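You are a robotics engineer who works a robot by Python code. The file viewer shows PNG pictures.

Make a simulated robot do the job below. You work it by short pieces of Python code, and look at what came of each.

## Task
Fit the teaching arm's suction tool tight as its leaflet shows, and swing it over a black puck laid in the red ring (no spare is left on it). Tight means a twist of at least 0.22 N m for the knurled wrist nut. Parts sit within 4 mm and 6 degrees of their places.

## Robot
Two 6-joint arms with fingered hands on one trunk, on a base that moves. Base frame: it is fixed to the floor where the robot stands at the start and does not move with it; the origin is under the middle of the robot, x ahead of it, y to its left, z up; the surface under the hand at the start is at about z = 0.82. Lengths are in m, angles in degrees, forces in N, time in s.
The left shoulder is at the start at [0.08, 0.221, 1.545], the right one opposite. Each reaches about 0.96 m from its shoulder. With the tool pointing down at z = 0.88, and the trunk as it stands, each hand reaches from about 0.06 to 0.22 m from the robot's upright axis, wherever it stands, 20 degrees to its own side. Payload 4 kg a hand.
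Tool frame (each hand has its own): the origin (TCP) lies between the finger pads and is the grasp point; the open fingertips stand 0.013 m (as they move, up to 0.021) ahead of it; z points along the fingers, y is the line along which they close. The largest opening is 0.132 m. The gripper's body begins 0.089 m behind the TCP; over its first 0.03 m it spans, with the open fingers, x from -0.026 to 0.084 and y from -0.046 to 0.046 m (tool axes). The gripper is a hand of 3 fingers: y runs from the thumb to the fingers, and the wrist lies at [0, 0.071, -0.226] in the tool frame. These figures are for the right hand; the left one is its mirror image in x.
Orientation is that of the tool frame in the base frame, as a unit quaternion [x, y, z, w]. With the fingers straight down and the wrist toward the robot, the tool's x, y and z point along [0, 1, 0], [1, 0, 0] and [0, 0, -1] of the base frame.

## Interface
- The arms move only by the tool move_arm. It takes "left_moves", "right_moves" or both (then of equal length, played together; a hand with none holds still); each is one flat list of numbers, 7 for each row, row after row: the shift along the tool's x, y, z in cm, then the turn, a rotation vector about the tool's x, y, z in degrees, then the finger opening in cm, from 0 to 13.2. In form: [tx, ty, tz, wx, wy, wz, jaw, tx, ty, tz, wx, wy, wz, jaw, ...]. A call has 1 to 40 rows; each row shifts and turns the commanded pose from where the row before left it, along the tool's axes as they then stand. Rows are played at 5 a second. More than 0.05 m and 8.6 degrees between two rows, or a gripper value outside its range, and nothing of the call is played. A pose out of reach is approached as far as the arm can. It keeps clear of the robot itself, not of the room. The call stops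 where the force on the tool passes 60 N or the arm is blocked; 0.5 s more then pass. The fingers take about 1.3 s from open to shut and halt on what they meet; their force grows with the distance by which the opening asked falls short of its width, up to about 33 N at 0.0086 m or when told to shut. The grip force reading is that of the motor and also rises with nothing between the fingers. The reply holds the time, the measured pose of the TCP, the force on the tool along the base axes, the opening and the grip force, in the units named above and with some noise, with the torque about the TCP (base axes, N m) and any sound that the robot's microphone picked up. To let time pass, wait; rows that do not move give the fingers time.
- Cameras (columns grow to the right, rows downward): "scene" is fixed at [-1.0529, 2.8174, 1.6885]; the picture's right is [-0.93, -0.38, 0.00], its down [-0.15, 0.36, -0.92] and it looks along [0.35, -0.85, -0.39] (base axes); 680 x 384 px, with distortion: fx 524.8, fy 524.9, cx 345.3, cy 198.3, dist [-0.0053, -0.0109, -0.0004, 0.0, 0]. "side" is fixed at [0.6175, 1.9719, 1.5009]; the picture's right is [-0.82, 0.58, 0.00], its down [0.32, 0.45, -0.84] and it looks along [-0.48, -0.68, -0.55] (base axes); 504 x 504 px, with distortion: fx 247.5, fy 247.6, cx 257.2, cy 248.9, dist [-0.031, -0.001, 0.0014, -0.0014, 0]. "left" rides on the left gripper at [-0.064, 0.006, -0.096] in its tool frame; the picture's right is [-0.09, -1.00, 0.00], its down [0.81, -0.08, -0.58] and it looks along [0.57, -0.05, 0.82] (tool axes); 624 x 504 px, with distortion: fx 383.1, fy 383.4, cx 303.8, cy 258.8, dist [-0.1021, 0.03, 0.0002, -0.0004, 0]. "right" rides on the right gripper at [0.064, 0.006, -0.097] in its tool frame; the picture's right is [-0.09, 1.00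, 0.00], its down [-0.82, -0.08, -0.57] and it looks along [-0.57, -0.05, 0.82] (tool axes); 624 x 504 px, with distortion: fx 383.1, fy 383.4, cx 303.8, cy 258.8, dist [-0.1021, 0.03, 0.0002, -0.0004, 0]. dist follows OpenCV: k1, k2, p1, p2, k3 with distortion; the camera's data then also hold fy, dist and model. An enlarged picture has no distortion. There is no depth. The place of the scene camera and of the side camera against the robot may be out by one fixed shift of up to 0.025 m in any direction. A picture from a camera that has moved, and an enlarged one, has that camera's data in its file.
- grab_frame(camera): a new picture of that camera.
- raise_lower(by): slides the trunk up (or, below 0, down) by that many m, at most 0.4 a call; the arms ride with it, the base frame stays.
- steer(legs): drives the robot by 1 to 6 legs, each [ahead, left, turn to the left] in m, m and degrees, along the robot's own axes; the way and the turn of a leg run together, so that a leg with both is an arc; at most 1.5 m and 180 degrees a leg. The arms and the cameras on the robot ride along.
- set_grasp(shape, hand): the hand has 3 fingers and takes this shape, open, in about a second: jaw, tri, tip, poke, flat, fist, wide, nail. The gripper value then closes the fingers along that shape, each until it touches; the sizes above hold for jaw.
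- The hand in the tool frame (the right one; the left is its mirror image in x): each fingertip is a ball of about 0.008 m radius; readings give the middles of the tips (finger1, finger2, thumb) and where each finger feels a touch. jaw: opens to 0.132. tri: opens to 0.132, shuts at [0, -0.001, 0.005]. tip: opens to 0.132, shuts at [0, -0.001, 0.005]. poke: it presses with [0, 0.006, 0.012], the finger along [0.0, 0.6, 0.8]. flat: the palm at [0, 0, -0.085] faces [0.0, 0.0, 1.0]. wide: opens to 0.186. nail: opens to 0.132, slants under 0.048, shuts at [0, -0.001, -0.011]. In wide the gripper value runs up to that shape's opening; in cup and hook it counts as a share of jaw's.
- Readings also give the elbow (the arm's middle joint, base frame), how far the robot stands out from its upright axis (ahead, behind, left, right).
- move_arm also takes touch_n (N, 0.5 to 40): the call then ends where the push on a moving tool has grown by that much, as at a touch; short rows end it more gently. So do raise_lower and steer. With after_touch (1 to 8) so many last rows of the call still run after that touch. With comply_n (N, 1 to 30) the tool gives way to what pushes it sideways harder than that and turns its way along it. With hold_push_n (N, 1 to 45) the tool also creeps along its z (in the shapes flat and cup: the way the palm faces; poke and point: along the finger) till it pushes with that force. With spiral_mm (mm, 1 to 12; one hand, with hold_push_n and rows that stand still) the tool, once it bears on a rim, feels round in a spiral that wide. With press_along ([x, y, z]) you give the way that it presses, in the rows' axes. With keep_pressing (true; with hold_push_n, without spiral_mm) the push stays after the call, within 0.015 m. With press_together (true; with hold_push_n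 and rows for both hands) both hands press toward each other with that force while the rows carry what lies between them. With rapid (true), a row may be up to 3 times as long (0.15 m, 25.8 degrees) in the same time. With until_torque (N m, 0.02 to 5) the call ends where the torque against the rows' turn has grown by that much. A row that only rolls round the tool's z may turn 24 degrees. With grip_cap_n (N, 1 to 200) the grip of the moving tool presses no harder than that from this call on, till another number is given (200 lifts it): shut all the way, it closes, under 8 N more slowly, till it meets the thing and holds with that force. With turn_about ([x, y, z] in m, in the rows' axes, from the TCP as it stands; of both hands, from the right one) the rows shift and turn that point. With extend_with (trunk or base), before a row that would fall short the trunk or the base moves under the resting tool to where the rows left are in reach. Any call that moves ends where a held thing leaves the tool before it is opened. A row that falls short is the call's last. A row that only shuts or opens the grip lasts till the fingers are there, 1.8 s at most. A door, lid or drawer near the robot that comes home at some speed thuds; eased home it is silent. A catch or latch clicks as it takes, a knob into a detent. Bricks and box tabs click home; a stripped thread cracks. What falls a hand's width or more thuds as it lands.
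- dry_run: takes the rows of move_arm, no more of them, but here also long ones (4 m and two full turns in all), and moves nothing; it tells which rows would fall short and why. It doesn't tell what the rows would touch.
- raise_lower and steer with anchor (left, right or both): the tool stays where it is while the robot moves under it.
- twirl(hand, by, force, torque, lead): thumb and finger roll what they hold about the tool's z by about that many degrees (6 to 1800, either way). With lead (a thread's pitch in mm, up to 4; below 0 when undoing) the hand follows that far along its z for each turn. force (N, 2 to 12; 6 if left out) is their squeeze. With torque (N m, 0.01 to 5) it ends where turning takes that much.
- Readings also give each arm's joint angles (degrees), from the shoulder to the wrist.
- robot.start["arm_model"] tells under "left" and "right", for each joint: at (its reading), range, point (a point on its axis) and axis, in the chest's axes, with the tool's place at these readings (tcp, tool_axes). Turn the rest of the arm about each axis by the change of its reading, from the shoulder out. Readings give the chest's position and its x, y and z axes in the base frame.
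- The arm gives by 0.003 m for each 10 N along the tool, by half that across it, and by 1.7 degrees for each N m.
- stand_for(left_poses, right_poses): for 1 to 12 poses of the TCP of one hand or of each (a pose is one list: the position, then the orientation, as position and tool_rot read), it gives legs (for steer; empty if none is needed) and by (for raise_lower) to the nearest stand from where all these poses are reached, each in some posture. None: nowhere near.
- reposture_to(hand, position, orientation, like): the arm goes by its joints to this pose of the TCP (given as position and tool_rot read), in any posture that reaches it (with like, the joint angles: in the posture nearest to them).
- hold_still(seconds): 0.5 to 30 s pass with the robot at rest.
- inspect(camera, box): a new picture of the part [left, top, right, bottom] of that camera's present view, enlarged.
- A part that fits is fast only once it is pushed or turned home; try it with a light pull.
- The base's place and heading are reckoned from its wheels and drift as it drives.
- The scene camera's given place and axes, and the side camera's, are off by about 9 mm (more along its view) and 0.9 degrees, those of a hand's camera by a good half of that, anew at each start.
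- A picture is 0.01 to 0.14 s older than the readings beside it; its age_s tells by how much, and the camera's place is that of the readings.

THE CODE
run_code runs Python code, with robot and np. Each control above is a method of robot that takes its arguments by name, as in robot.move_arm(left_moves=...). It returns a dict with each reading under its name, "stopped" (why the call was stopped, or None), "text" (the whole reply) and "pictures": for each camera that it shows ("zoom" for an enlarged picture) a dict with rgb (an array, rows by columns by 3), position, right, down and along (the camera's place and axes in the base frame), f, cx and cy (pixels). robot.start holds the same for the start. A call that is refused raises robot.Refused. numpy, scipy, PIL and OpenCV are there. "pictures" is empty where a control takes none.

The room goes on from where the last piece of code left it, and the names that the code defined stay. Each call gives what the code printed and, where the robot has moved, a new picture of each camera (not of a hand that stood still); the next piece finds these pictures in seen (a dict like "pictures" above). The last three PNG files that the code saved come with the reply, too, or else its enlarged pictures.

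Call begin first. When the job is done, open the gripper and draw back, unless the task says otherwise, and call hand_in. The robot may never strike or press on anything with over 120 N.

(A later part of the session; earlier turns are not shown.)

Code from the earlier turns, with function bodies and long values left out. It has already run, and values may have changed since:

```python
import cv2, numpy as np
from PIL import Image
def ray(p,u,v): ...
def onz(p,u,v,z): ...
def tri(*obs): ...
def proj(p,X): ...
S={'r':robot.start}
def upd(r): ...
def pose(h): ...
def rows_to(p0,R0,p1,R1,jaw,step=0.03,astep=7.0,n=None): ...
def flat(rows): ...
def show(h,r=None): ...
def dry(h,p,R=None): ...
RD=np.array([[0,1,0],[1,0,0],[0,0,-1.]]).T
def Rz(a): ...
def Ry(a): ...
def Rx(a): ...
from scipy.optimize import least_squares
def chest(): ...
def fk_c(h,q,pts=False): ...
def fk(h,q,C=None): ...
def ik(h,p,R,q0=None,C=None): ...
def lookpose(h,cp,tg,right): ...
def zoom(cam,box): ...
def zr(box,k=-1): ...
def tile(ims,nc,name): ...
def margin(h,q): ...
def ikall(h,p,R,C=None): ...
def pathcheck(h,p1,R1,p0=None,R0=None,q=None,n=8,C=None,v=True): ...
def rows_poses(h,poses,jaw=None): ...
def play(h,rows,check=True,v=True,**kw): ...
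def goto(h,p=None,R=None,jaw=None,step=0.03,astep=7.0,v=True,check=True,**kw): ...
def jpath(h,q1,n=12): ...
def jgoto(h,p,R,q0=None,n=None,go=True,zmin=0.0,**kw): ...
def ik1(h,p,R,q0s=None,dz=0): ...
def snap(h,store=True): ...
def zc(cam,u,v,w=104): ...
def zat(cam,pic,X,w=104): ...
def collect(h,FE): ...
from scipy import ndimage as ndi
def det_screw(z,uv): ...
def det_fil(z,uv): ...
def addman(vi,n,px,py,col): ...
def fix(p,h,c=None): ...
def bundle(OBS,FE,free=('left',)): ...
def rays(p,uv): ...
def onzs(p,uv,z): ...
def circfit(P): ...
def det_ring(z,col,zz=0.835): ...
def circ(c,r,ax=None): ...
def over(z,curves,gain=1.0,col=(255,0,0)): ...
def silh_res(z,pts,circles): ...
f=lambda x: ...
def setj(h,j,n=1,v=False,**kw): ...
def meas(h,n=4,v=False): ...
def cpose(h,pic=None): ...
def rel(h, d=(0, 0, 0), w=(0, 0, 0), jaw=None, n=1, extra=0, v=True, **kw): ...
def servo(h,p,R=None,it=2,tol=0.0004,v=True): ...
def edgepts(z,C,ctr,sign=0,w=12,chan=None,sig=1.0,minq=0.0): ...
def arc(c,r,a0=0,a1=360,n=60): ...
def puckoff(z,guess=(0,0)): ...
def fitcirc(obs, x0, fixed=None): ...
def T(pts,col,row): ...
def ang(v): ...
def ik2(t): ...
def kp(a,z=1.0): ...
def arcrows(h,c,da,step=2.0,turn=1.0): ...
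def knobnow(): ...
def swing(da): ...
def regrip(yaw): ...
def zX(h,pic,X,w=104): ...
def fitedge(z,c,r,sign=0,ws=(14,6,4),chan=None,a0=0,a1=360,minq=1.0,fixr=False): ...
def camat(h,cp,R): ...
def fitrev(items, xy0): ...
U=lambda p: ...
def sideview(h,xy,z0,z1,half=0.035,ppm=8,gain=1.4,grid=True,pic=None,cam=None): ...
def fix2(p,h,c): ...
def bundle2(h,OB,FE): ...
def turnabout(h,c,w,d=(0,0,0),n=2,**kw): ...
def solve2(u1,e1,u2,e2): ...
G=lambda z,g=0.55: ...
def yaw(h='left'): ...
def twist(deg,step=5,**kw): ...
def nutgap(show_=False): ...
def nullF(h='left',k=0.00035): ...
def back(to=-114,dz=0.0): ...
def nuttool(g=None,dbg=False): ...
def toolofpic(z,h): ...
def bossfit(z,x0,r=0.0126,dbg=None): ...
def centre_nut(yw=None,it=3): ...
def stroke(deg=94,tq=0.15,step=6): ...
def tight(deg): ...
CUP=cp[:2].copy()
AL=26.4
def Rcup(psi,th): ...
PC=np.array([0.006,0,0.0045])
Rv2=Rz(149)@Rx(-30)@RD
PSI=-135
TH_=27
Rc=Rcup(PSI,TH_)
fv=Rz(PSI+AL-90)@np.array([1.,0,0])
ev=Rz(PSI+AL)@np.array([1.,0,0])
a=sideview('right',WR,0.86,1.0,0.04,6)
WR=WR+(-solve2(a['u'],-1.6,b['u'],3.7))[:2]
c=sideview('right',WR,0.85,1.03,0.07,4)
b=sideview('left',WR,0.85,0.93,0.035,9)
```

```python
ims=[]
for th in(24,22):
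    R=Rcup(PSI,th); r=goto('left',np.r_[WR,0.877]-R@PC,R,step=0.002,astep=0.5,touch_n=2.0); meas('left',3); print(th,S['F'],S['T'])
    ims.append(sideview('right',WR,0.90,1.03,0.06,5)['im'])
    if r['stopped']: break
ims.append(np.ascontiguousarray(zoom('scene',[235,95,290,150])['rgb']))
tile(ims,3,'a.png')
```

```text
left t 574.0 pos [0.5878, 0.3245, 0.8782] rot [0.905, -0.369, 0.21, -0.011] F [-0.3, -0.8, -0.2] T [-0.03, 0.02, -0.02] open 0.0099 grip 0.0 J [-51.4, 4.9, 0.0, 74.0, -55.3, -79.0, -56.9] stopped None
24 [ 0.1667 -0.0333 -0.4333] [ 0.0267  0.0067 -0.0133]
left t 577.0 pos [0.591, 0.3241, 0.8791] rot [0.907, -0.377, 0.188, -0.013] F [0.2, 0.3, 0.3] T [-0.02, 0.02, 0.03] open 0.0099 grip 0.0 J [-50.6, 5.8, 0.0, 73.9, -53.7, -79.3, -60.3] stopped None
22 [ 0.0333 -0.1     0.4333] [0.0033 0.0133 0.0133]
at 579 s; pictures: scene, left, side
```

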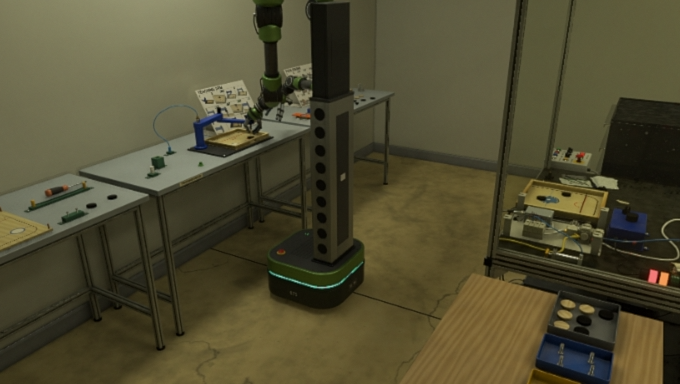

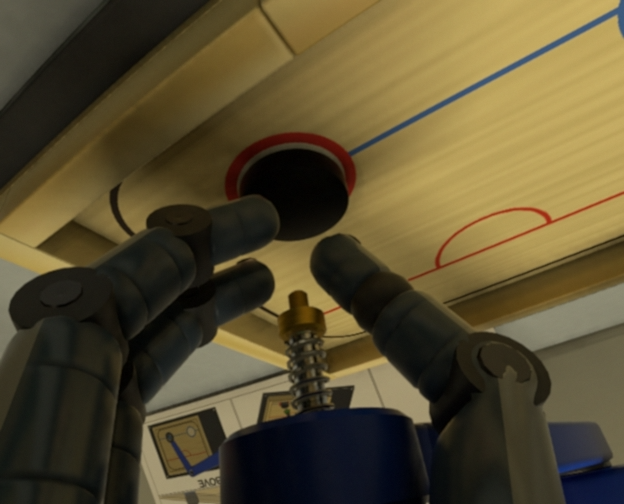

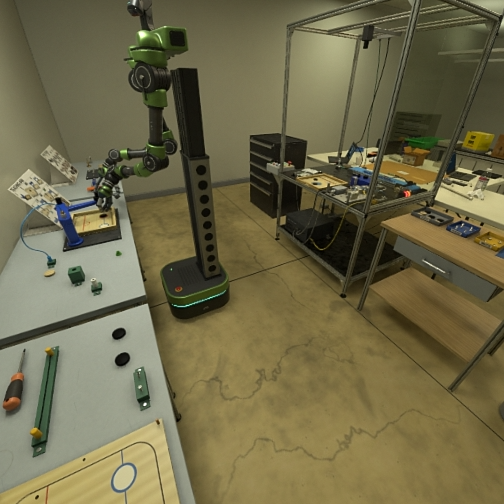

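View /workdir/runs/start0/a.png

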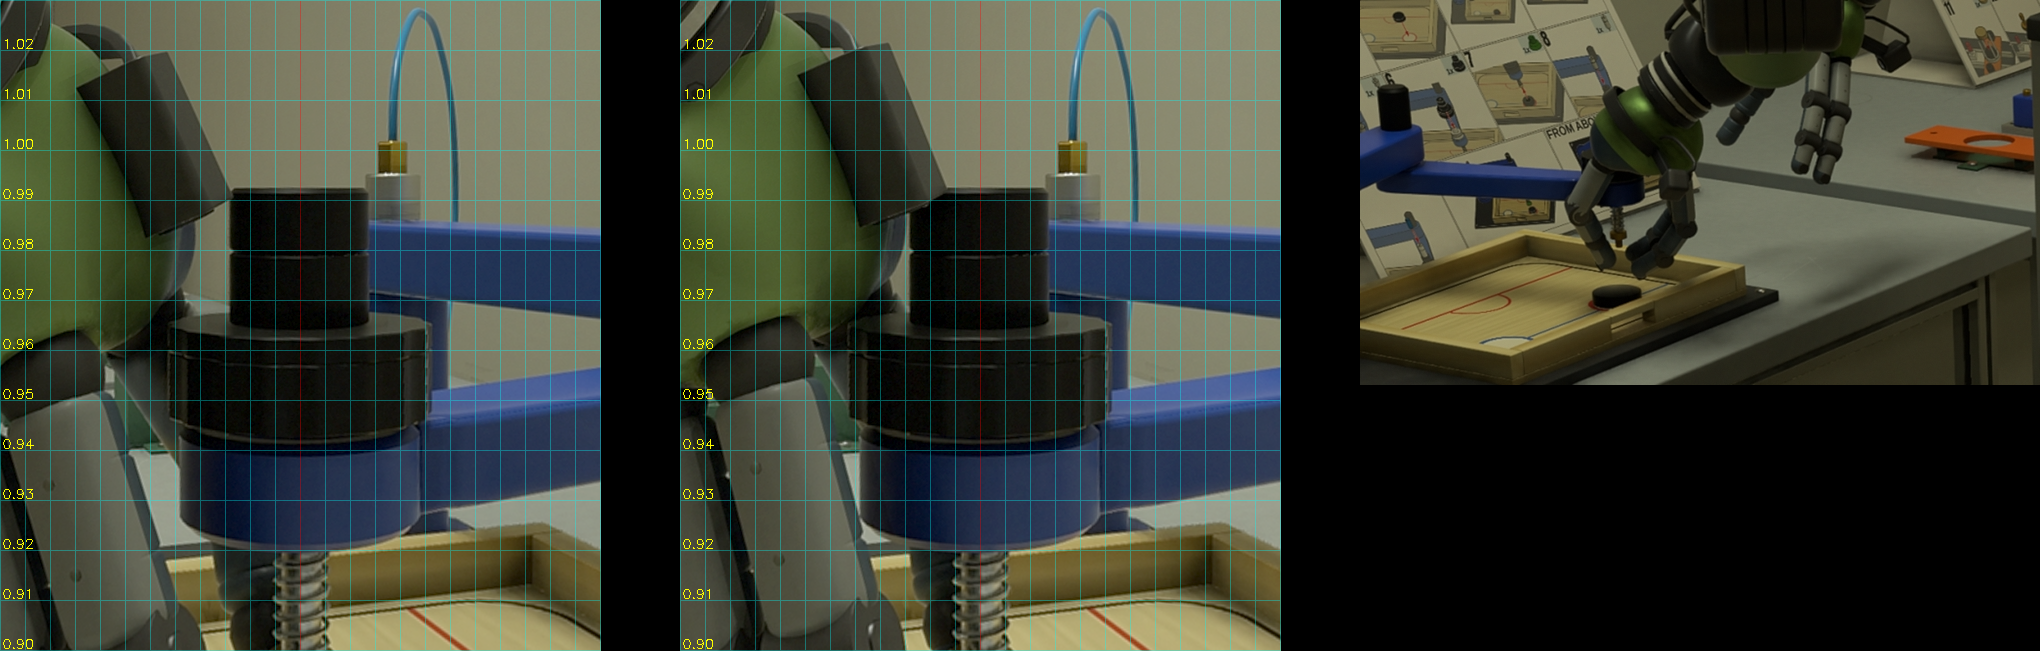

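```python
TH_=22.5; Rc=Rcup(PSI,TH_)
goto('left',np.r_[WR,0.877]+0.03*fv-Rc@PC,Rc,step=0.006,touch_n=3)
goto('left',np.r_[WR,0.92]+0.075*fv-Rc@PC,Rc,step=0.012)
jgoto('left',[0.53,0.55,0.95],Rcup(-125,TH_),zmin=0.91)
Rp_=Rcup(-105,TH_)
jgoto('left',np.r_[CUP,0.885]-Rp_@PC,Rp_,zmin=0.88)
setj('left',1.8,v=True)
goto('left',np.r_[CUP,0.856]-Rp_@PC,Rp_,step=0.01)
meas('left',2)
raw=zoom('left',[215,170,375,299]); z=fix(raw,'left'); p,R=cpose('left',raw); print(p+R@PC,S['tips'])
Image.fromarray(over(z,[circ(np.r_[CUP,0.8391],0.0041),circ(np.r_[CUP,0.8282],0.0115),circ(np.r_[CUP,0.822],0.0137)],1.4)).save('a.png')
```

```text
left t 580.3 pos [0.5573, 0.3363, 0.8796] rot [0.905, -0.377, 0.196, -0.016] F [0.3, -0.3, 0.5] T [0.0, 0.03, -0.01] open 0.0099 grip 0.0 J [-54.1, 1.4, 0.0, 78.7, -54.3, -82.1, -58.1] stopped None
left t 581.8 pos [0.5183, 0.3484, 0.9209] rot [0.906, -0.376, 0.193, -0.013] F [0.5, -0.9, -0.3] T [-0.01, -0.01, -0.01] open 0.0099 grip 0.1 J [-58.5, -4.6, 0.0, 92.6, -53.1, -90.3, -61.9] stopped None
q [-31.9 -25.1   0.  114.  -52.4 -77.8 -72.6] path min [0.53   0.401  0.9232] max [0.5397 0.55   0.95  ]
left t 584.4 pos [0.5285, 0.5506, 0.951] rot [0.935, -0.296, 0.194, -0.029] F [-0.8, 0.0, -0.1] T [-0.01, -0.02, 0.0] open 0.0099 grip 0.1 J [-33.3, -25.8, 0.0, 114.9, -52.7, -78.8, -71.8] stopped None
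q [ 22.6 -16.7   0.   97.5 -46.6 -46.3 -91. ] path min [0.543  0.5704 0.8871] max [0.5915 0.798  0.9425]
left t 587.0 pos [0.5871, 0.7953, 0.8852] rot [0.973, -0.126, 0.183, -0.063] F [0.2, -0.5, -0.5] T [0.02, 0.02, 0.0] open 0.0099 grip 0.0 J [22.1, -17.2, 0.0, 97.9, -47.2, -46.7, -90.1] stopped None
left 1.8 open 0.018 grip 0.0 [[-0.0116, 0.0158, 0.0046], [0.0116, 0.0161, 0.0052], [-0.0001, -0.018, 0.0042]] F [0.5, 0.1, 0.2] {} None
left t 588.7 pos [0.5859, 0.7981, 0.8581] rot [0.972, -0.13, 0.187, -0.064] F [-0.5, 0.1, 0.7] T [0.0, 0.01, 0.02] open 0.0175 grip 0.1 J [22.9, -16.2, 0.0, 92.1, -50.7, -42.3, -85.6] stopped None
[0.5913 0.7964 0.8562] [[-0.0119  0.0176  0.0053]
 [ 0.0118  0.0163  0.0052]
 [-0.0001 -0.018   0.0042]]
at 590 s; pictures: scene, left, side, a.png
```

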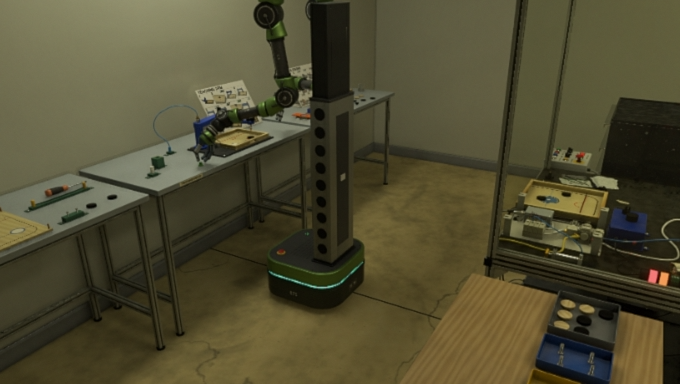

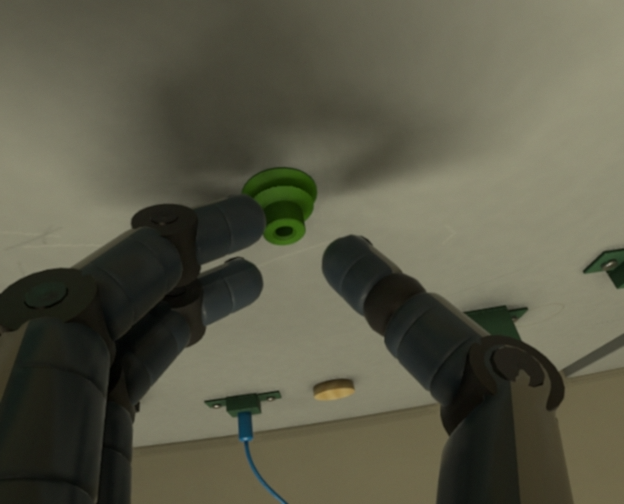

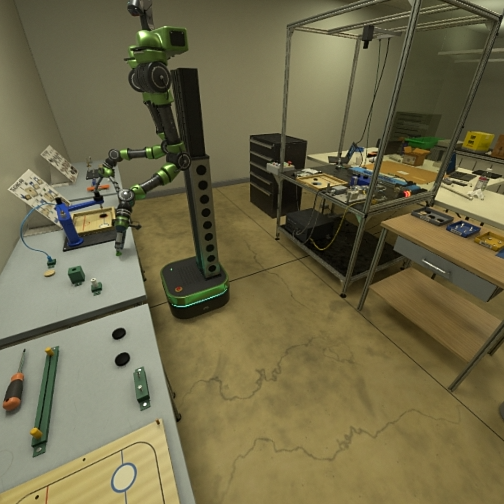

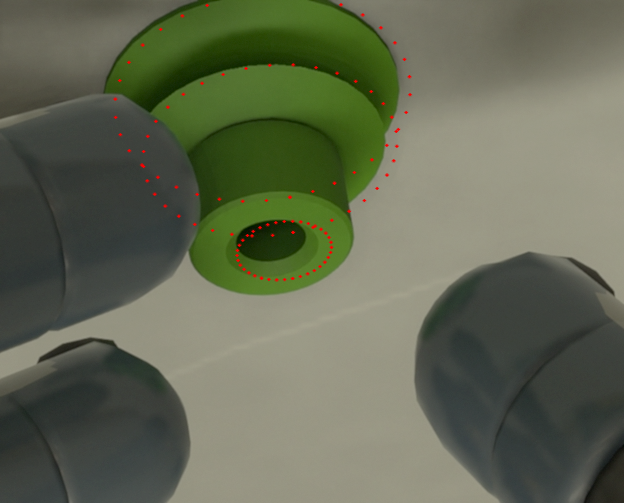

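```python
from scipy.spatial import ConvexHull
CUPM=[[(0.0137,0.0),(0.0137,0.0008),(0.008,0.0045)],[(0.008,0.0045),(0.0115,0.0072),(0.007,0.0093)],[(0.00715,0.009),(0.00715,0.0175),(0.0066,0.0181)]]
def axis(t): 
    a=np.array([np.tan(t[0]),np.tan(t[1]),1.]); return a/np.linalg.norm(a)
def modelres(z,pts,M,c,ax):
    out=[]
    for part in M:
        uv=np.vstack([proj(z,circ(c+ax*h,r,ax)[:-1:2]) for r,h in part]); eq=ConvexHull(uv).equations
        out.append((pts@eq[:,:2].T+eq[:,2]).max(1))
    return np.min(out,0)
def greenpts(z,step=6):
    im=cv2.GaussianBlur(z['rgb'],(0,0),1.0).astype(float); s=(im[...,1]-im[...,2])/(im[...,1]+8)
    m=ndi.binary_opening(s>0.48,iterations=2); lab,n=ndi.label(m); i=1+np.argmax(ndi.sum(m,lab,range(1,n+1))); m=ndi.binary_fill_holes(lab==i)
    cc=cv2.findContours(m.astype(np.uint8),0,1)[0][0][::step,0].astype(float)
    ok=(cc[:,0]>3)&(cc[:,1]>3)&(cc[:,0]<m.shape[1]-4)&(cc[:,1]<m.shape[0]-4)
    return cc[ok]
def fitcup(z,c0,tilt=False,pts=None,prior=None):
    pts=greenpts(z) if pts is None else pts
    def f(x):
        r=modelres(z,pts,CUPM,x[:3],axis(x[3:5]) if tilt else np.array([0,0,1.]))
        return np.r_[r,prior(x) if prior else []]
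    x=np.r_[c0,0,0] if tilt else np.array(c0,float)
    for fs in(6,1.5,0.7):
        s=least_squares(f,x,x_scale=[.001]*3+[.03]*(2*tilt),loss='cauchy',f_scale=fs); x=s.x
    return x,round(float(np.median(abs(s.fun))),2),pts
def cupcurves(x):
    ax=axis(x[3:5]) if len(x)>3 else np.array([0,0,1.])
    return [circ(x[:3]+ax*h,r,ax) for r,h in[(0.0137,0.0008),(0.0115,0.0072),(0.0066,0.0181),(0.004,0.0181)]]
raw=zoom('left',[205,150,365,279]); z=fix(raw,'left'); p,R=cpose('left',raw)
x,e,pts=fitcup(z,np.r_[CUP,0.821]); print(x,e,'pinch',p+R@PC)
Image.fromarray(over(z,cupcurves(x),1.4)).save('a.png')
```

```text
[0.5956 0.7955 0.819 ] 0.75 pinch [0.5913 0.7964 0.8562]
at 590 s; pictures: a.png
```

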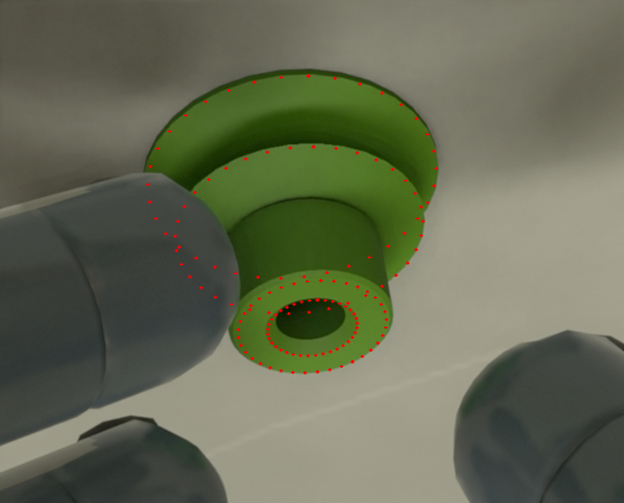

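```python
def cupnow(c0,tilt=False,prior=None,save='a.png',box=[205,170,375,307]):
    raw=zoom('left',box); z=fix(raw,'left'); p,R=cpose('left',raw)
    x,e,pts=fitcup(z,c0,tilt,prior=prior); pc=p+R@PC
    d=x[:3]-pc; ee=R@np.array([0.444,0.896,0]); ee[2]=0; ee/=np.linalg.norm(ee); ff=np.array([ee[1],-ee[0],0])
    print('cup',x[:3],'tilt',np.degrees(x[3:]),e,'pinch',pc,'rel e,f,z mm',np.round([d@ee*1000,d@ff*1000,d[2]*1000],1))
    im=over(z,cupcurves(x),1.4)
    if save: Image.fromarray(im).save(save)
    return x,pc,im
rel('left',[0.003,-0.001,-0.010],n=4,extra=2,touch_n=2); meas('left',1)
x,pc,im1=cupnow([0.5945,0.7955,0.82],save=None)
d=np.r_[x[:2]-pc[:2],0]; d[0]-=0.001; print(d)
rel('left',d*0.8,n=1,extra=2); meas('left',1)
x,pc,im2=cupnow(x,save=None)
tile([im1,im2],2,'a.png')
```

```text
left t 591.0 pos [0.5899, 0.7979, 0.8475] rot [0.972, -0.129, 0.185, -0.065] F [0.1, -0.4, -1.0] T [-0.04, -0.04, -0.04] open 0.0175 grip 0.1 J [22.6, -15.2, 0.0, 89.5, -52.2, -41.7, -83.5] stopped None
cup [0.5963 0.7947 0.8181] tilt [] 0.76 pinch [0.5959 0.7952 0.8458] rel e,f,z mm [  0.6  -0.3 -27.6]
[-0.0006 -0.0005  0.    ]
left t 592.2 pos [0.5899, 0.7978, 0.8476] rot [0.972, -0.129, 0.185, -0.065] F [0.4, 0.8, -0.9] T [0.0, 0.01, -0.01] open 0.0175 grip 0.0 J [22.6, -15.1, 0.0, 89.5, -52.2, -41.7, -83.5] stopped None
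cup [0.5963 0.7947 0.8181] tilt [] 0.78 pinch [0.5959 0.7952 0.8458] rel e,f,z mm [  0.6  -0.3 -27.6]
at 593 s; pictures: scene, left, side, a.png
```

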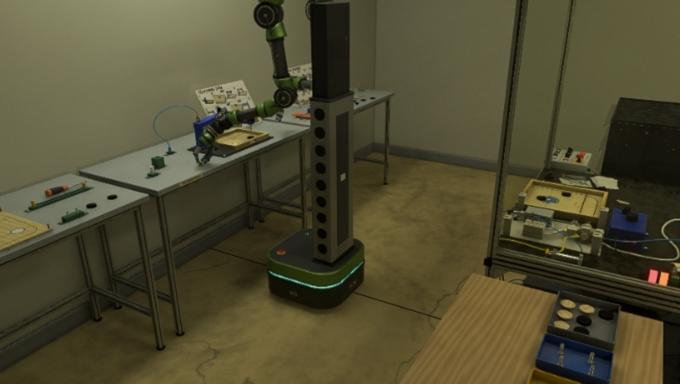

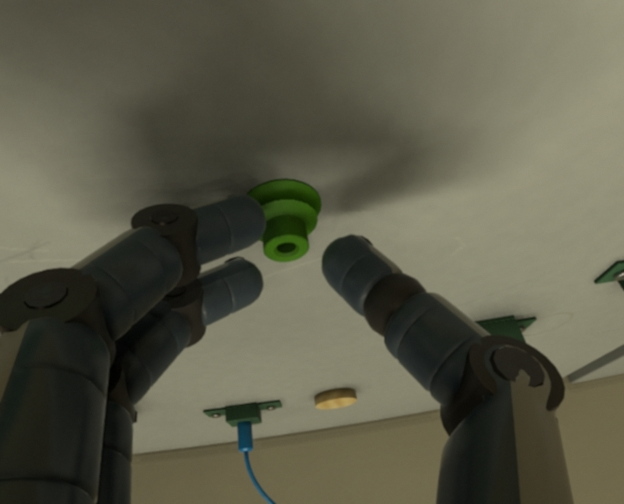

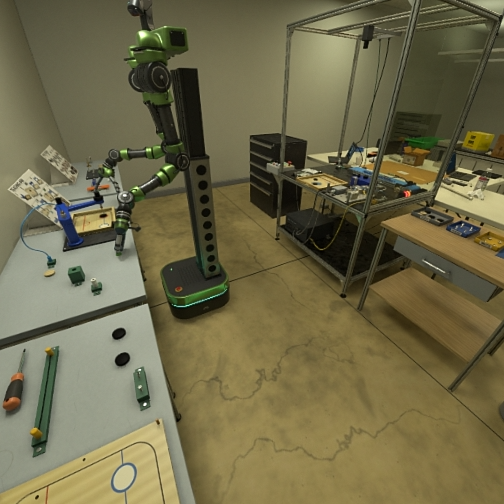

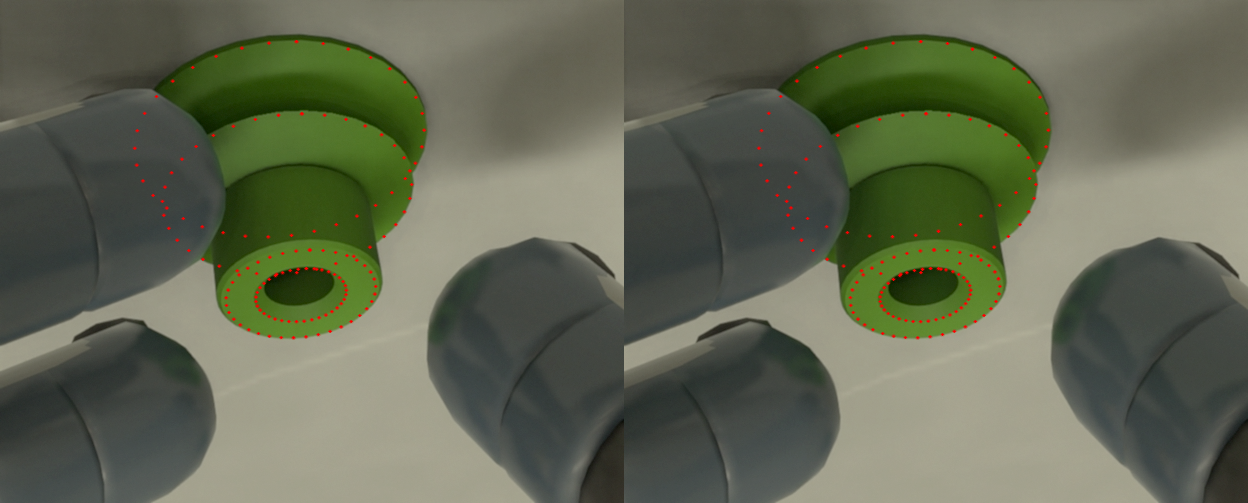

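```python
r=rel('left',[0,-0.0002,-0.014],n=14,touch_n=1.5); meas('left',2); print(S['F'],S['r'].get('left_touch'))
x,pc,im2=cupnow(x)
```

```text
left t 595.2 pos [0.5894, 0.7978, 0.8428] rot [0.972, -0.129, 0.185, -0.065] F [0.0, 0.6, 1.3] T [0.05, 0.02, 0.0] open 0.0172 grip 0.1 J [22.4, -14.8, 0.0, 88.0, -53.2, -41.1, -82.0] stopped stopped in row 10 (left hand): the force on the tool changed by as much as was asked; the commanded pose now lies on the row's line, as far along as the tool got
[-0.35  0.05  1.25] [[-0.0161, 0.0159, 0.0138], None, None]
cup [0.5956 0.795  0.8179] tilt [] 0.73 pinch [0.5947 0.7947 0.8389] rel e,f,z mm [ -0.1  -0.8 -21. ]
at 596 s; pictures: scene, left, side, a.png
```

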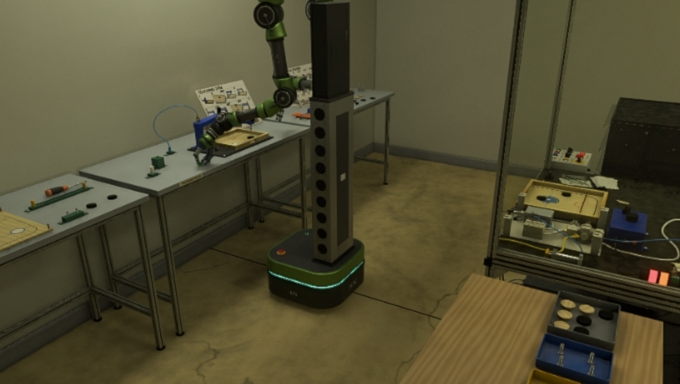

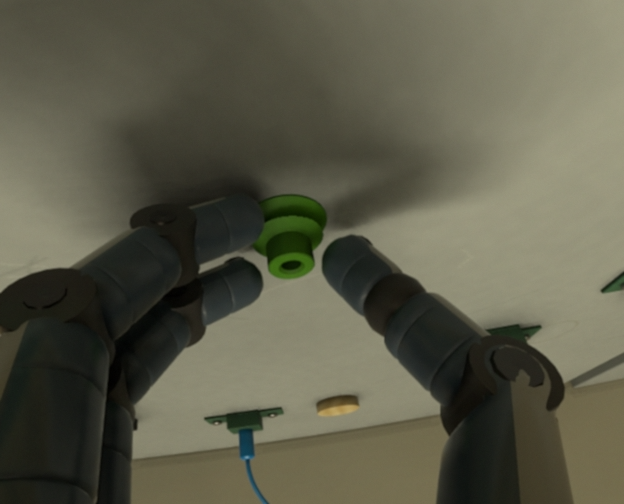

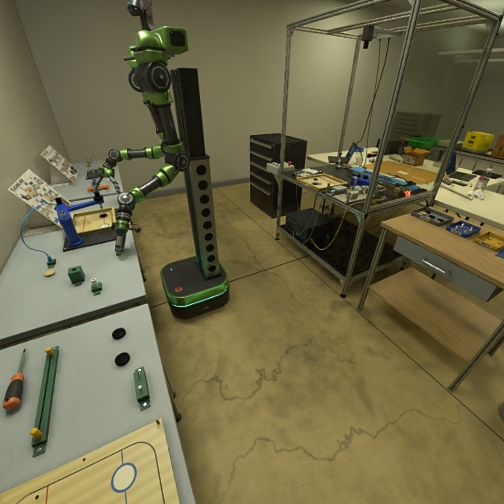

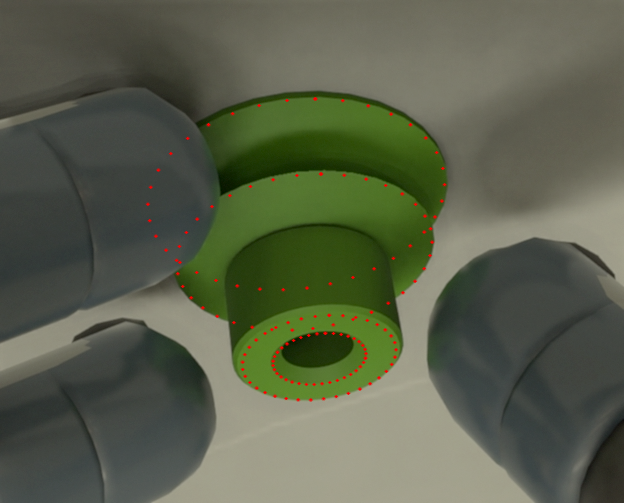

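```python
p,R=pose('left'); pc_=p+R@PC; e_=Rz(-105+AL)@np.array([1.,0,0])
turnabout('left',pc_,-6*e_,d=[0,0,0.001],n=4); meas('left',1)
x,pc,im1=cupnow(x,save=None)
r=rel('left',[0,0,-0.007],n=8,touch_n=1.5); meas('left',2); print(S['F'],S['r'].get('left_touch'))
x,pc,im2=cupnow(x,save=None); tile([im1,im2],2,'a.png')
```

```text
left t 597.5 pos [0.5902, 0.7972, 0.8431] rot [0.981, -0.131, 0.137, -0.047] F [-0.1, 0.0, -0.1] T [0.01, -0.01, 0.0] open 0.0173 grip 0.0 J [22.1, -12.5, 0.0, 88.4, -46.8, -47.1, -91.3] stopped None
cup [0.5971 0.7957 0.818 ] tilt [] 0.66 pinch [0.5968 0.7949 0.8399] rel e,f,z mm [ -0.7  -0.4 -21.9]
left t 599.8 pos [0.5896, 0.7981, 0.8397] rot [0.981, -0.131, 0.137, -0.047] F [0.5, 0.8, 0.4] T [-0.04, 0.01, 0.01] open 0.0176 grip 0.1 J [22.3, -12.3, 0.0, 87.7, -47.1, -46.6, -91.0] stopped stopped in row 7 (left hand): the force on the tool changed by as much as was asked; the commanded pose now lies on the row's line, as far along as the tool got
[ 0.55 -0.6  -0.45] None
cup [0.5965 0.7962 0.8174] tilt [] 0.76 pinch [0.5957 0.7964 0.8363] rel e,f,z mm [  0.3  -0.7 -18.9]
at 601 s; pictures: scene, left, side, a.png
```

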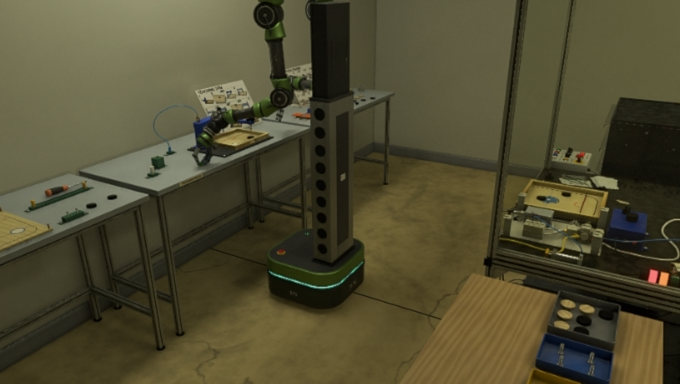

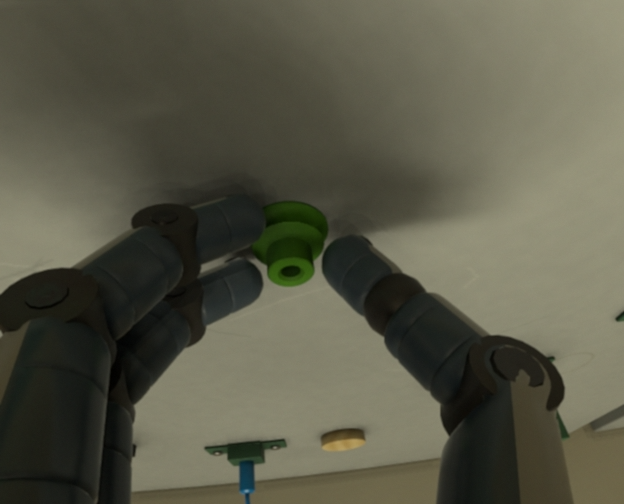

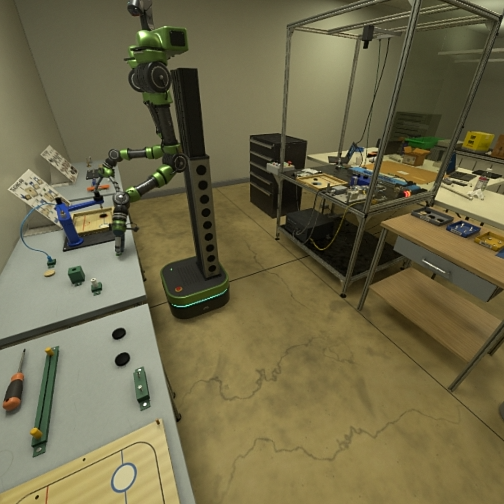

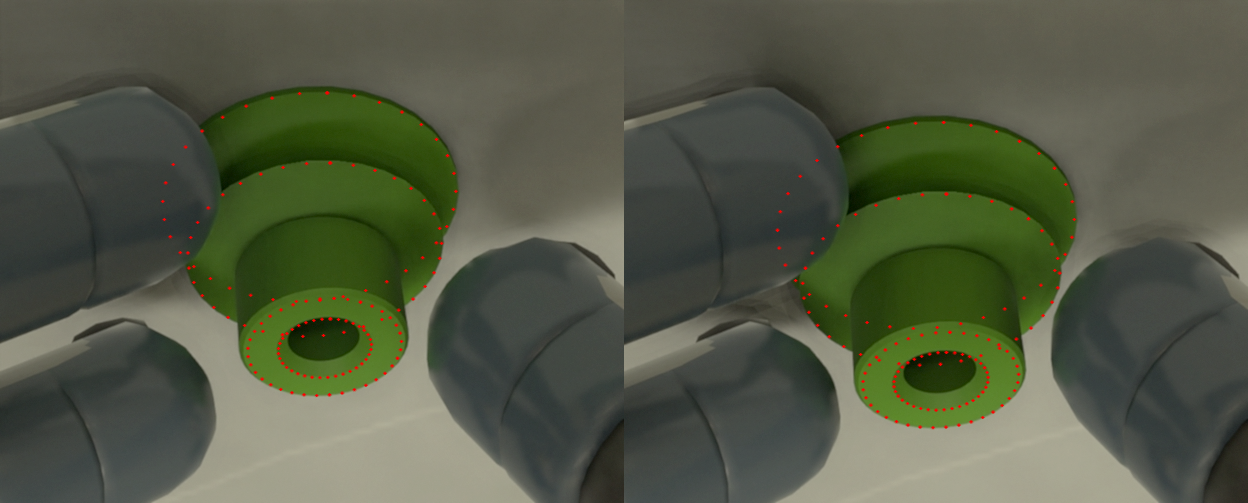

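```python
f_=Rz(-105+AL-90)@np.array([1.,0,0])
rel('left',0.002*f_+[0,0,-0.0012],n=2,extra=2); meas('left',2); print(S['F'],S['r'].get('left_touch'))
x,pc,im1=cupnow(x,save=None)
r=setj('left',0.3,n=2,v=True,grip_cap_n=7); meas('left',2); print(S['F'],S['tips'],S['r'].get('left_touch'),S['r']['left_grip_force'])
x2,pc,im2=cupnow(x[:3],True,save=None); tile([im1,im2],2,'a.png')
```

```text
left t 601.8 pos [0.5891, 0.7969, 0.8393] rot [0.981, -0.131, 0.137, -0.047] F [1.2, -0.6, 2.9] T [-0.03, 0.05, -0.01] open 0.0176 grip 0.1 J [22.3, -12.4, 0.0, 87.6, -47.2, -46.4, -90.7] stopped None
[1.4  0.35 3.05] [[-0.0166, 0.0149, 0.0145], None, None]
cup [0.5956 0.7962 0.817 ] tilt [] 0.7 pinch [0.5934 0.796  0.8355] rel e,f,z mm [  0.3  -2.1 -18.4]
left 0.3 open 0.0095 grip 7.3 [[-0.0119, 0.0103, 0.0038], [0.0123, 0.0149, 0.0052], [0.0, -0.0115, 0.0033]] F [-0.3, -1.0, 3.2] {'left_touch': [[-0.0073, 0.0083, 0.0128], [0.0066, 0.0123, 0.0119], [0.0028, -0.0052, 0.0041]]} None
[-0.25 -0.15  3.15] [[-0.0121  0.0088  0.0041]
 [ 0.0123  0.0149  0.0052]
 [ 0.     -0.0115  0.0033]] [[-0.0069, 0.0073, 0.0135], [0.0077, 0.0115, 0.0119], [0.0027, -0.005, 0.0046]] 7.4
cup [0.5866 0.7939 0.8256] tilt [41.0035 -2.4225] 10.49 pinch [0.5933 0.7948 0.8362] rel e,f,z mm [ -0.4   6.8 -10.6]
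at 605 s; pictures: scene, left, side, a.png
```

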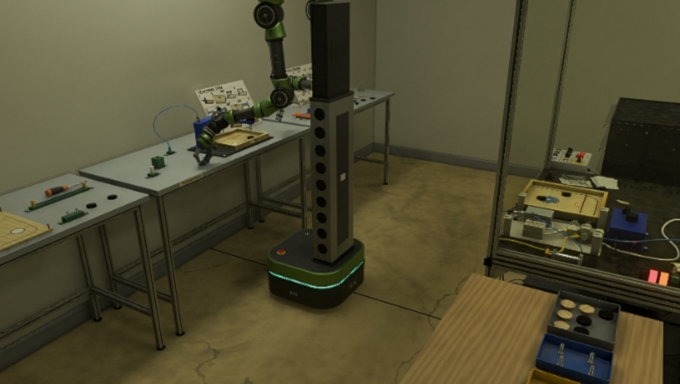

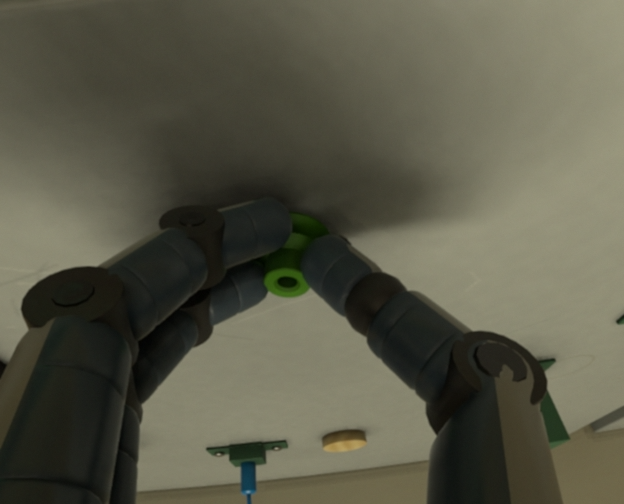

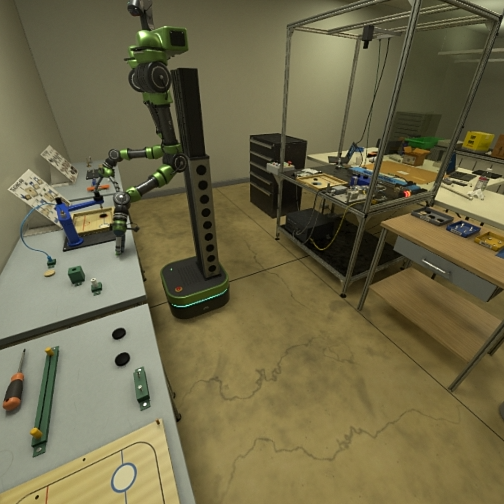

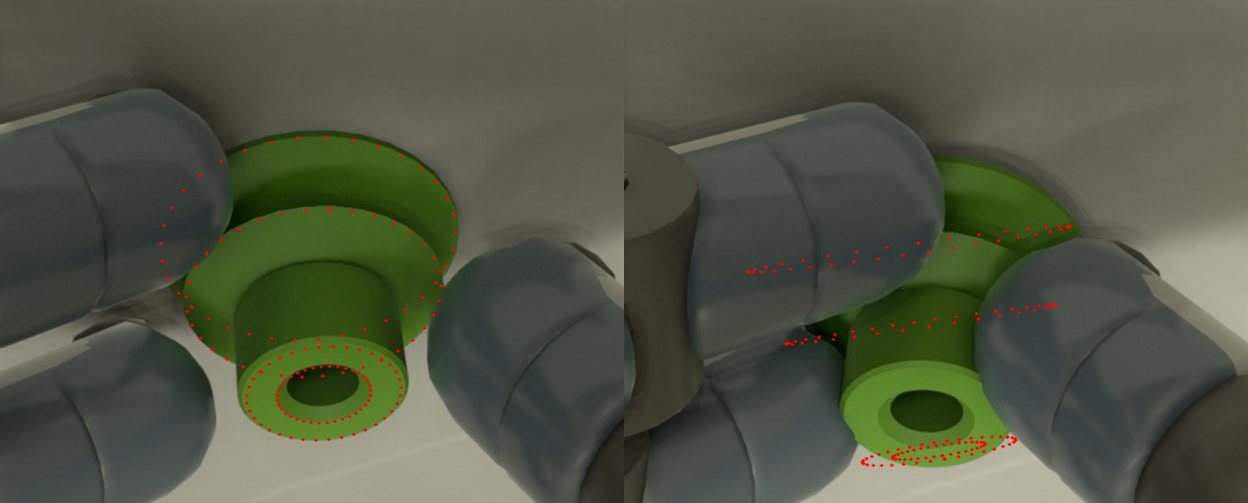

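```python
zs=zoom('side',[100,232,140,272])
setj('left',1.8,v=True); rel('left',[0,0,0.002],n=1,extra=2); meas('left',1)
x,pc,im1=cupnow(x,save=None); tile([im1,zs['rgb']],2,'a.png')
p,R=cpose('left'); print(R)
```

```text
left 1.8 open 0.0163 grip 0.0 [[-0.0122, 0.0136, 0.0039], [0.012, 0.0164, 0.006], [-0.0006, -0.0148, 0.0022]] F [-0.2, 0.6, 2.9] {'left_touch': [[-0.017, 0.0113, 0.0129], None, None]} None
left t 607.4 pos [0.5873, 0.7971, 0.8403] rot [0.981, -0.131, 0.137, -0.047] F [-0.1, 1.2, -0.1] T [0.04, 0.01, 0.04] open 0.0184 grip 0.0 J [22.2, -12.6, 0.0, 87.9, -47.2, -46.6, -90.9] stopped None
cup [0.5962 0.7941 0.8189] tilt [] 0.77 pinch [0.5927 0.7951 0.8376] rel e,f,z mm [  1.6  -3.2 -18.7]
[[ 0.9286 -0.2438  0.2799]
 [-0.2691 -0.9615  0.0553]
 [ 0.2557 -0.1266 -0.9584]]
at 608 s; pictures: scene, left, side, a.png
```

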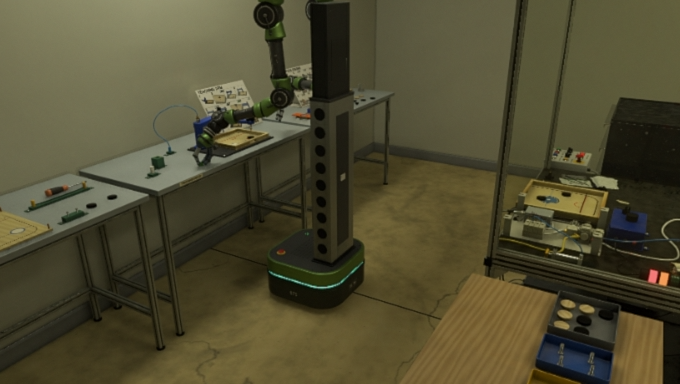

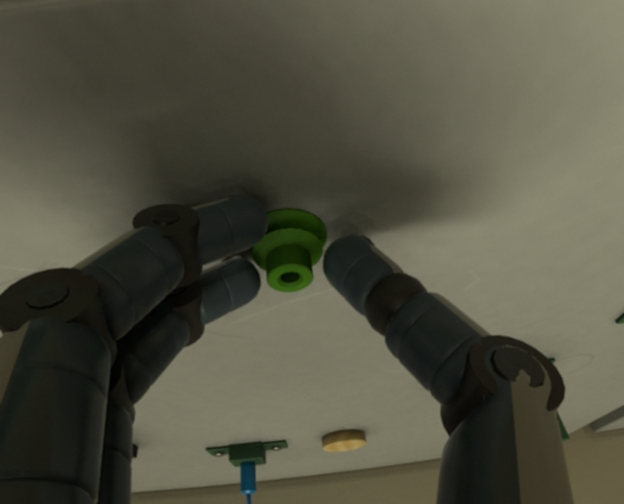

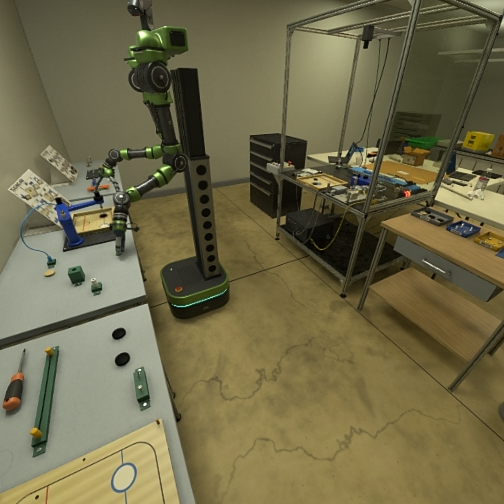

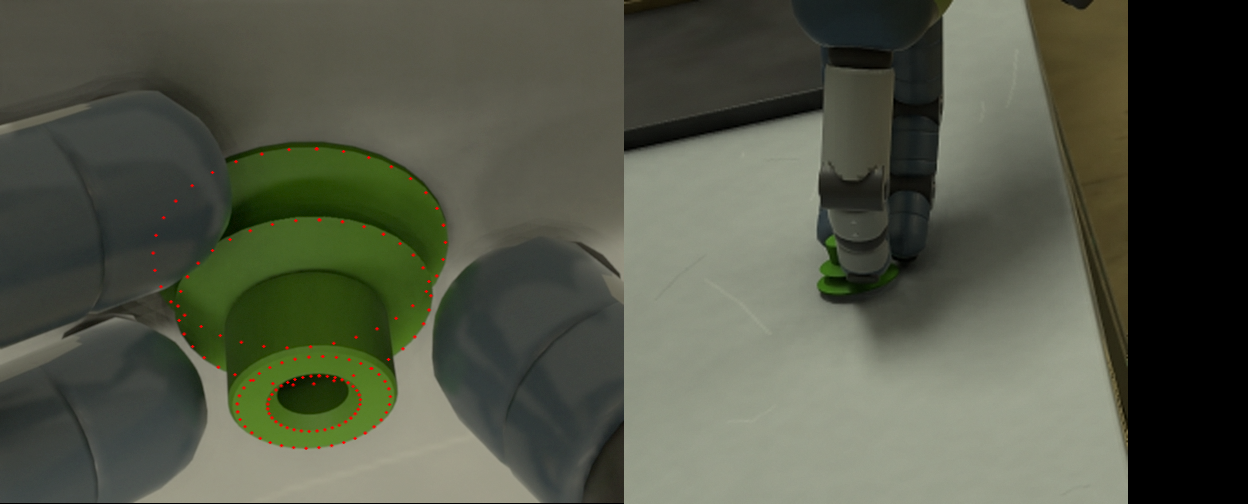

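```python
p,R=pose('left'); pc_=p+R@PC
turnabout('left',pc_,1.5*e_+3.5*f_,d=0.0016*f_+0.0012*e_+[0,0,0.0008],n=3); meas('left',1)
x,pc,im1=cupnow(x,save=None); print(S['F'],S['r'].get('left_touch'))
Image.fromarray(im1).save('a.png')
```

```text
left t 609.0 pos [0.5855, 0.7954, 0.841] rot [0.979, -0.125, 0.159, -0.023] F [0.7, 0.0, -0.3] T [0.01, -0.01, 0.02] open 0.0175 grip 0.0 J [24.8, -13.6, 0.0, 89.0, -42.7, -43.5, -93.2] stopped None
cup [0.5962 0.7944 0.8171] tilt [] 0.88 pinch [0.5911 0.7942 0.8372] rel e,f,z mm [  0.8  -5.  -20.1]
[0.  0.  0.1] None
at 610 s; pictures: scene, side, a.png
```

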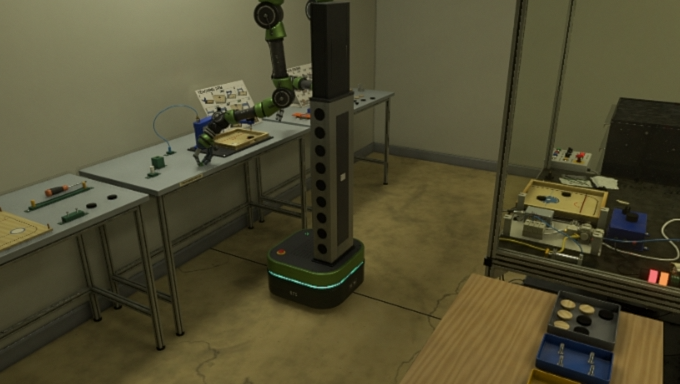

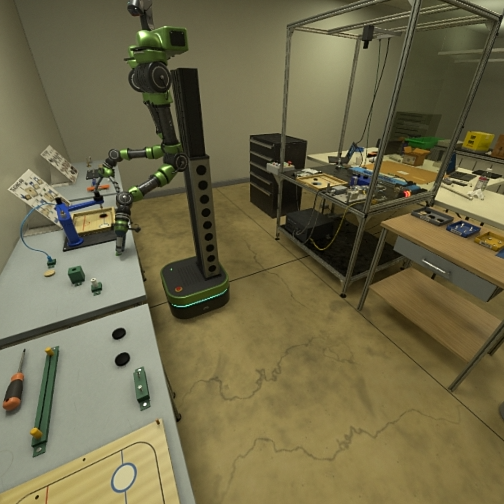

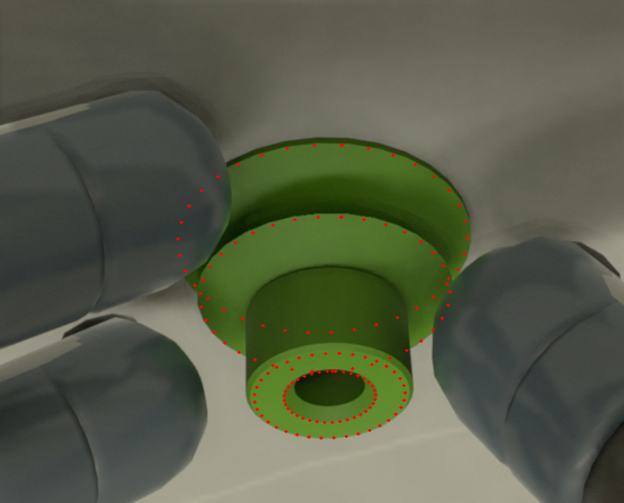

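```python
rel('left',[0,0,-0.001],n=1,extra=2); meas('left',1)
x,pc,im1=cupnow(x,save=None); print(S['F'],S['r'].get('left_touch'))
r=setj('left',0.3,n=2,v=True,grip_cap_n=7); meas('left',2); print(S['F'],S['tips'],S['r'].get('left_touch'),S['r']['left_grip_force'])
z=fix(zoom('left',[205,170,375,307]),'left'); tile([im1,over(z,cupcurves(x),1.4)],2,'a.png')
```

```text
left t 610.2 pos [0.5841, 0.7953, 0.8398] rot [0.979, -0.125, 0.159, -0.023] F [-0.4, -0.5, 0.8] T [-0.02, -0.01, 0.0] open 0.0175 grip 0.0 J [24.7, -13.6, 0.0, 88.9, -42.9, -43.4, -93.0] stopped None
cup [0.5967 0.7932 0.8176] tilt [] 0.74 pinch [0.5915 0.7927 0.8371] rel e,f,z mm [  0.5  -5.2 -19.5]
[-0.1  0.8  0.6] None
left 0.3 open 0.0082 grip 7.3 [[-0.0121, 0.0082, 0.0033], [0.012, 0.0127, 0.005], [0.0, -0.0115, 0.0034]] F [0.7, -0.5, 0.3] {'left_touch': [None, [0.0102, 0.0079, 0.0053], [0.0045, -0.0059, 0.0034]]} None
[ 0.45 -0.3   0.2 ] [[-0.0118  0.007   0.0036]
 [ 0.012   0.0127  0.005 ]
 [ 0.     -0.0115  0.0034]] [None, [0.0102, 0.0072, 0.006], [0.0038, -0.0055, 0.0043]] 7.4
at 613 s; pictures: scene, left, side, a.png
```

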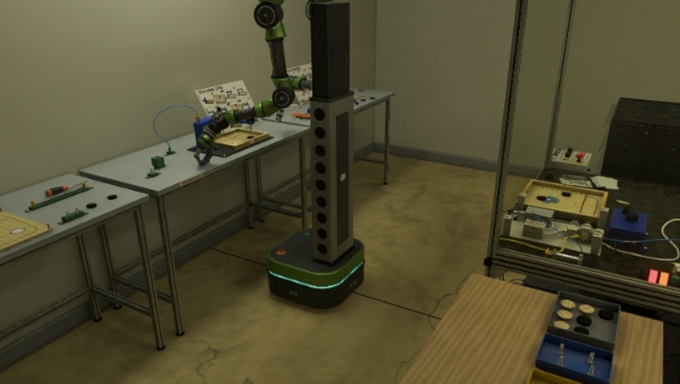

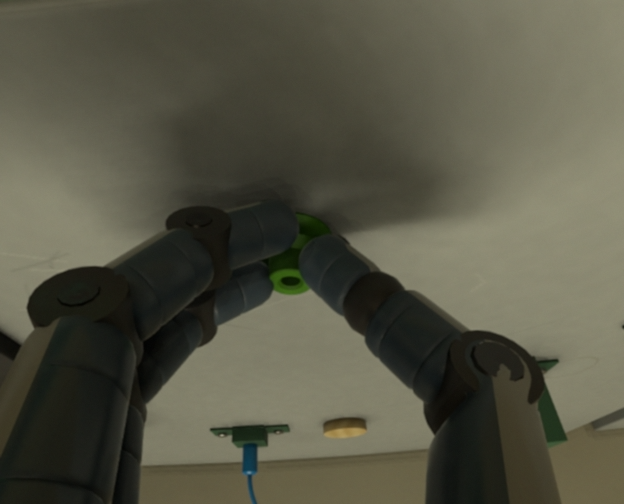

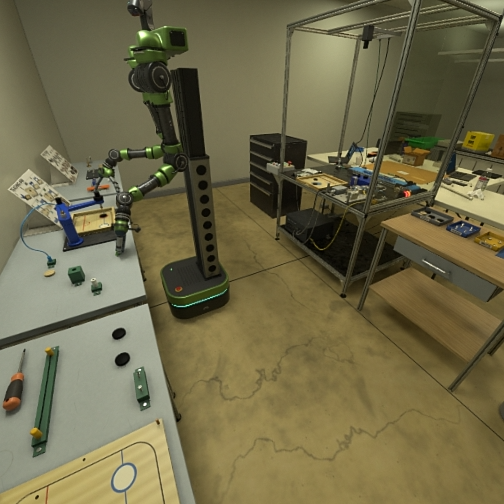

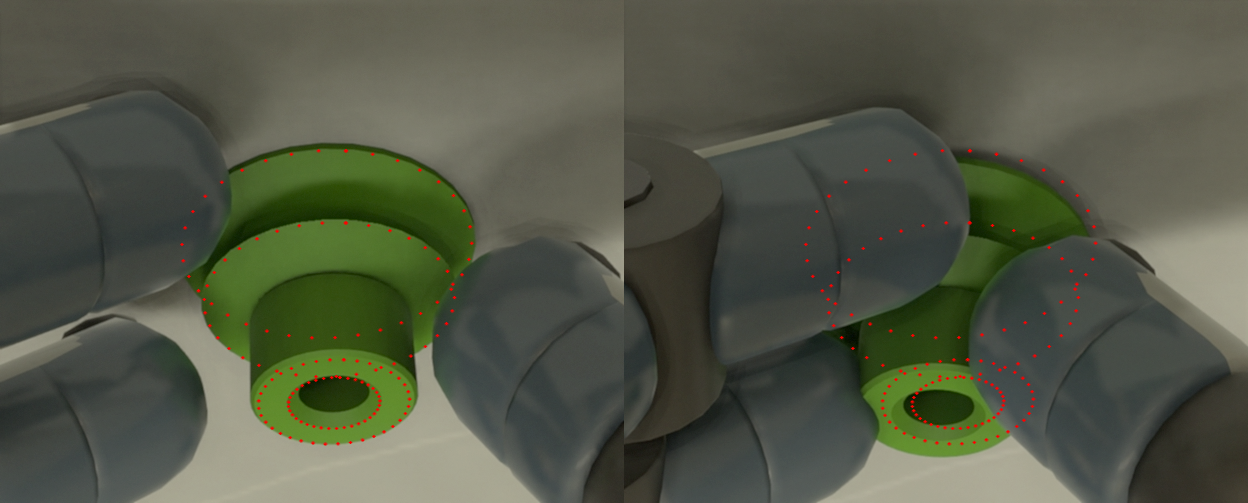

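```python
r=setj('left',0.3,n=3,v=True,grip_cap_n=13)
z0=fix(zoom('left',[235,195,355,292]),'left')
rel('left',[0,0,0.004],n=3,extra=2); meas('left',6); print(S['F'],S['tips'],S['r'].get('left_touch'),S['r']['left_grip_force'])
z1=fix(zoom('left',[235,195,355,292]),'left'); zs=zoom('side',[100,232,140,272])
tile([G(z0,.7),G(z1,.7),zs['rgb']],3,'a.png')
```

```text
left 0.3 open 0.0062 grip 12.3 [[-0.012, 0.0028, 0.0004], [0.012, 0.0127, 0.005], [-0.0009, -0.0084, 0.0035]] F [0.4, 0.8, 0.3] {'left_touch': [None, [0.0101, 0.0079, 0.0062], [0.0038, -0.0043, 0.0048]]} None
left t 614.8 pos [0.586, 0.7959, 0.8454] rot [0.979, -0.125, 0.159, -0.023] F [-0.1, -0.1, 0.2] T [0.01, -0.02, 0.01] open 0.0053 grip 9.8 J [24.8, -13.7, 0.0, 89.7, -42.3, -43.9, -93.8] stopped None
[0.2  0.05 0.1 ] [[-0.0128  0.0033  0.0018]
 [ 0.0119  0.0126  0.005 ]
 [ 0.0003 -0.0099  0.0025]] [None, [0.01, 0.0078, 0.0057], [0.0035, -0.0053, 0.0046]] 9.6
at 618 s; pictures: scene, left, side, a.png
```

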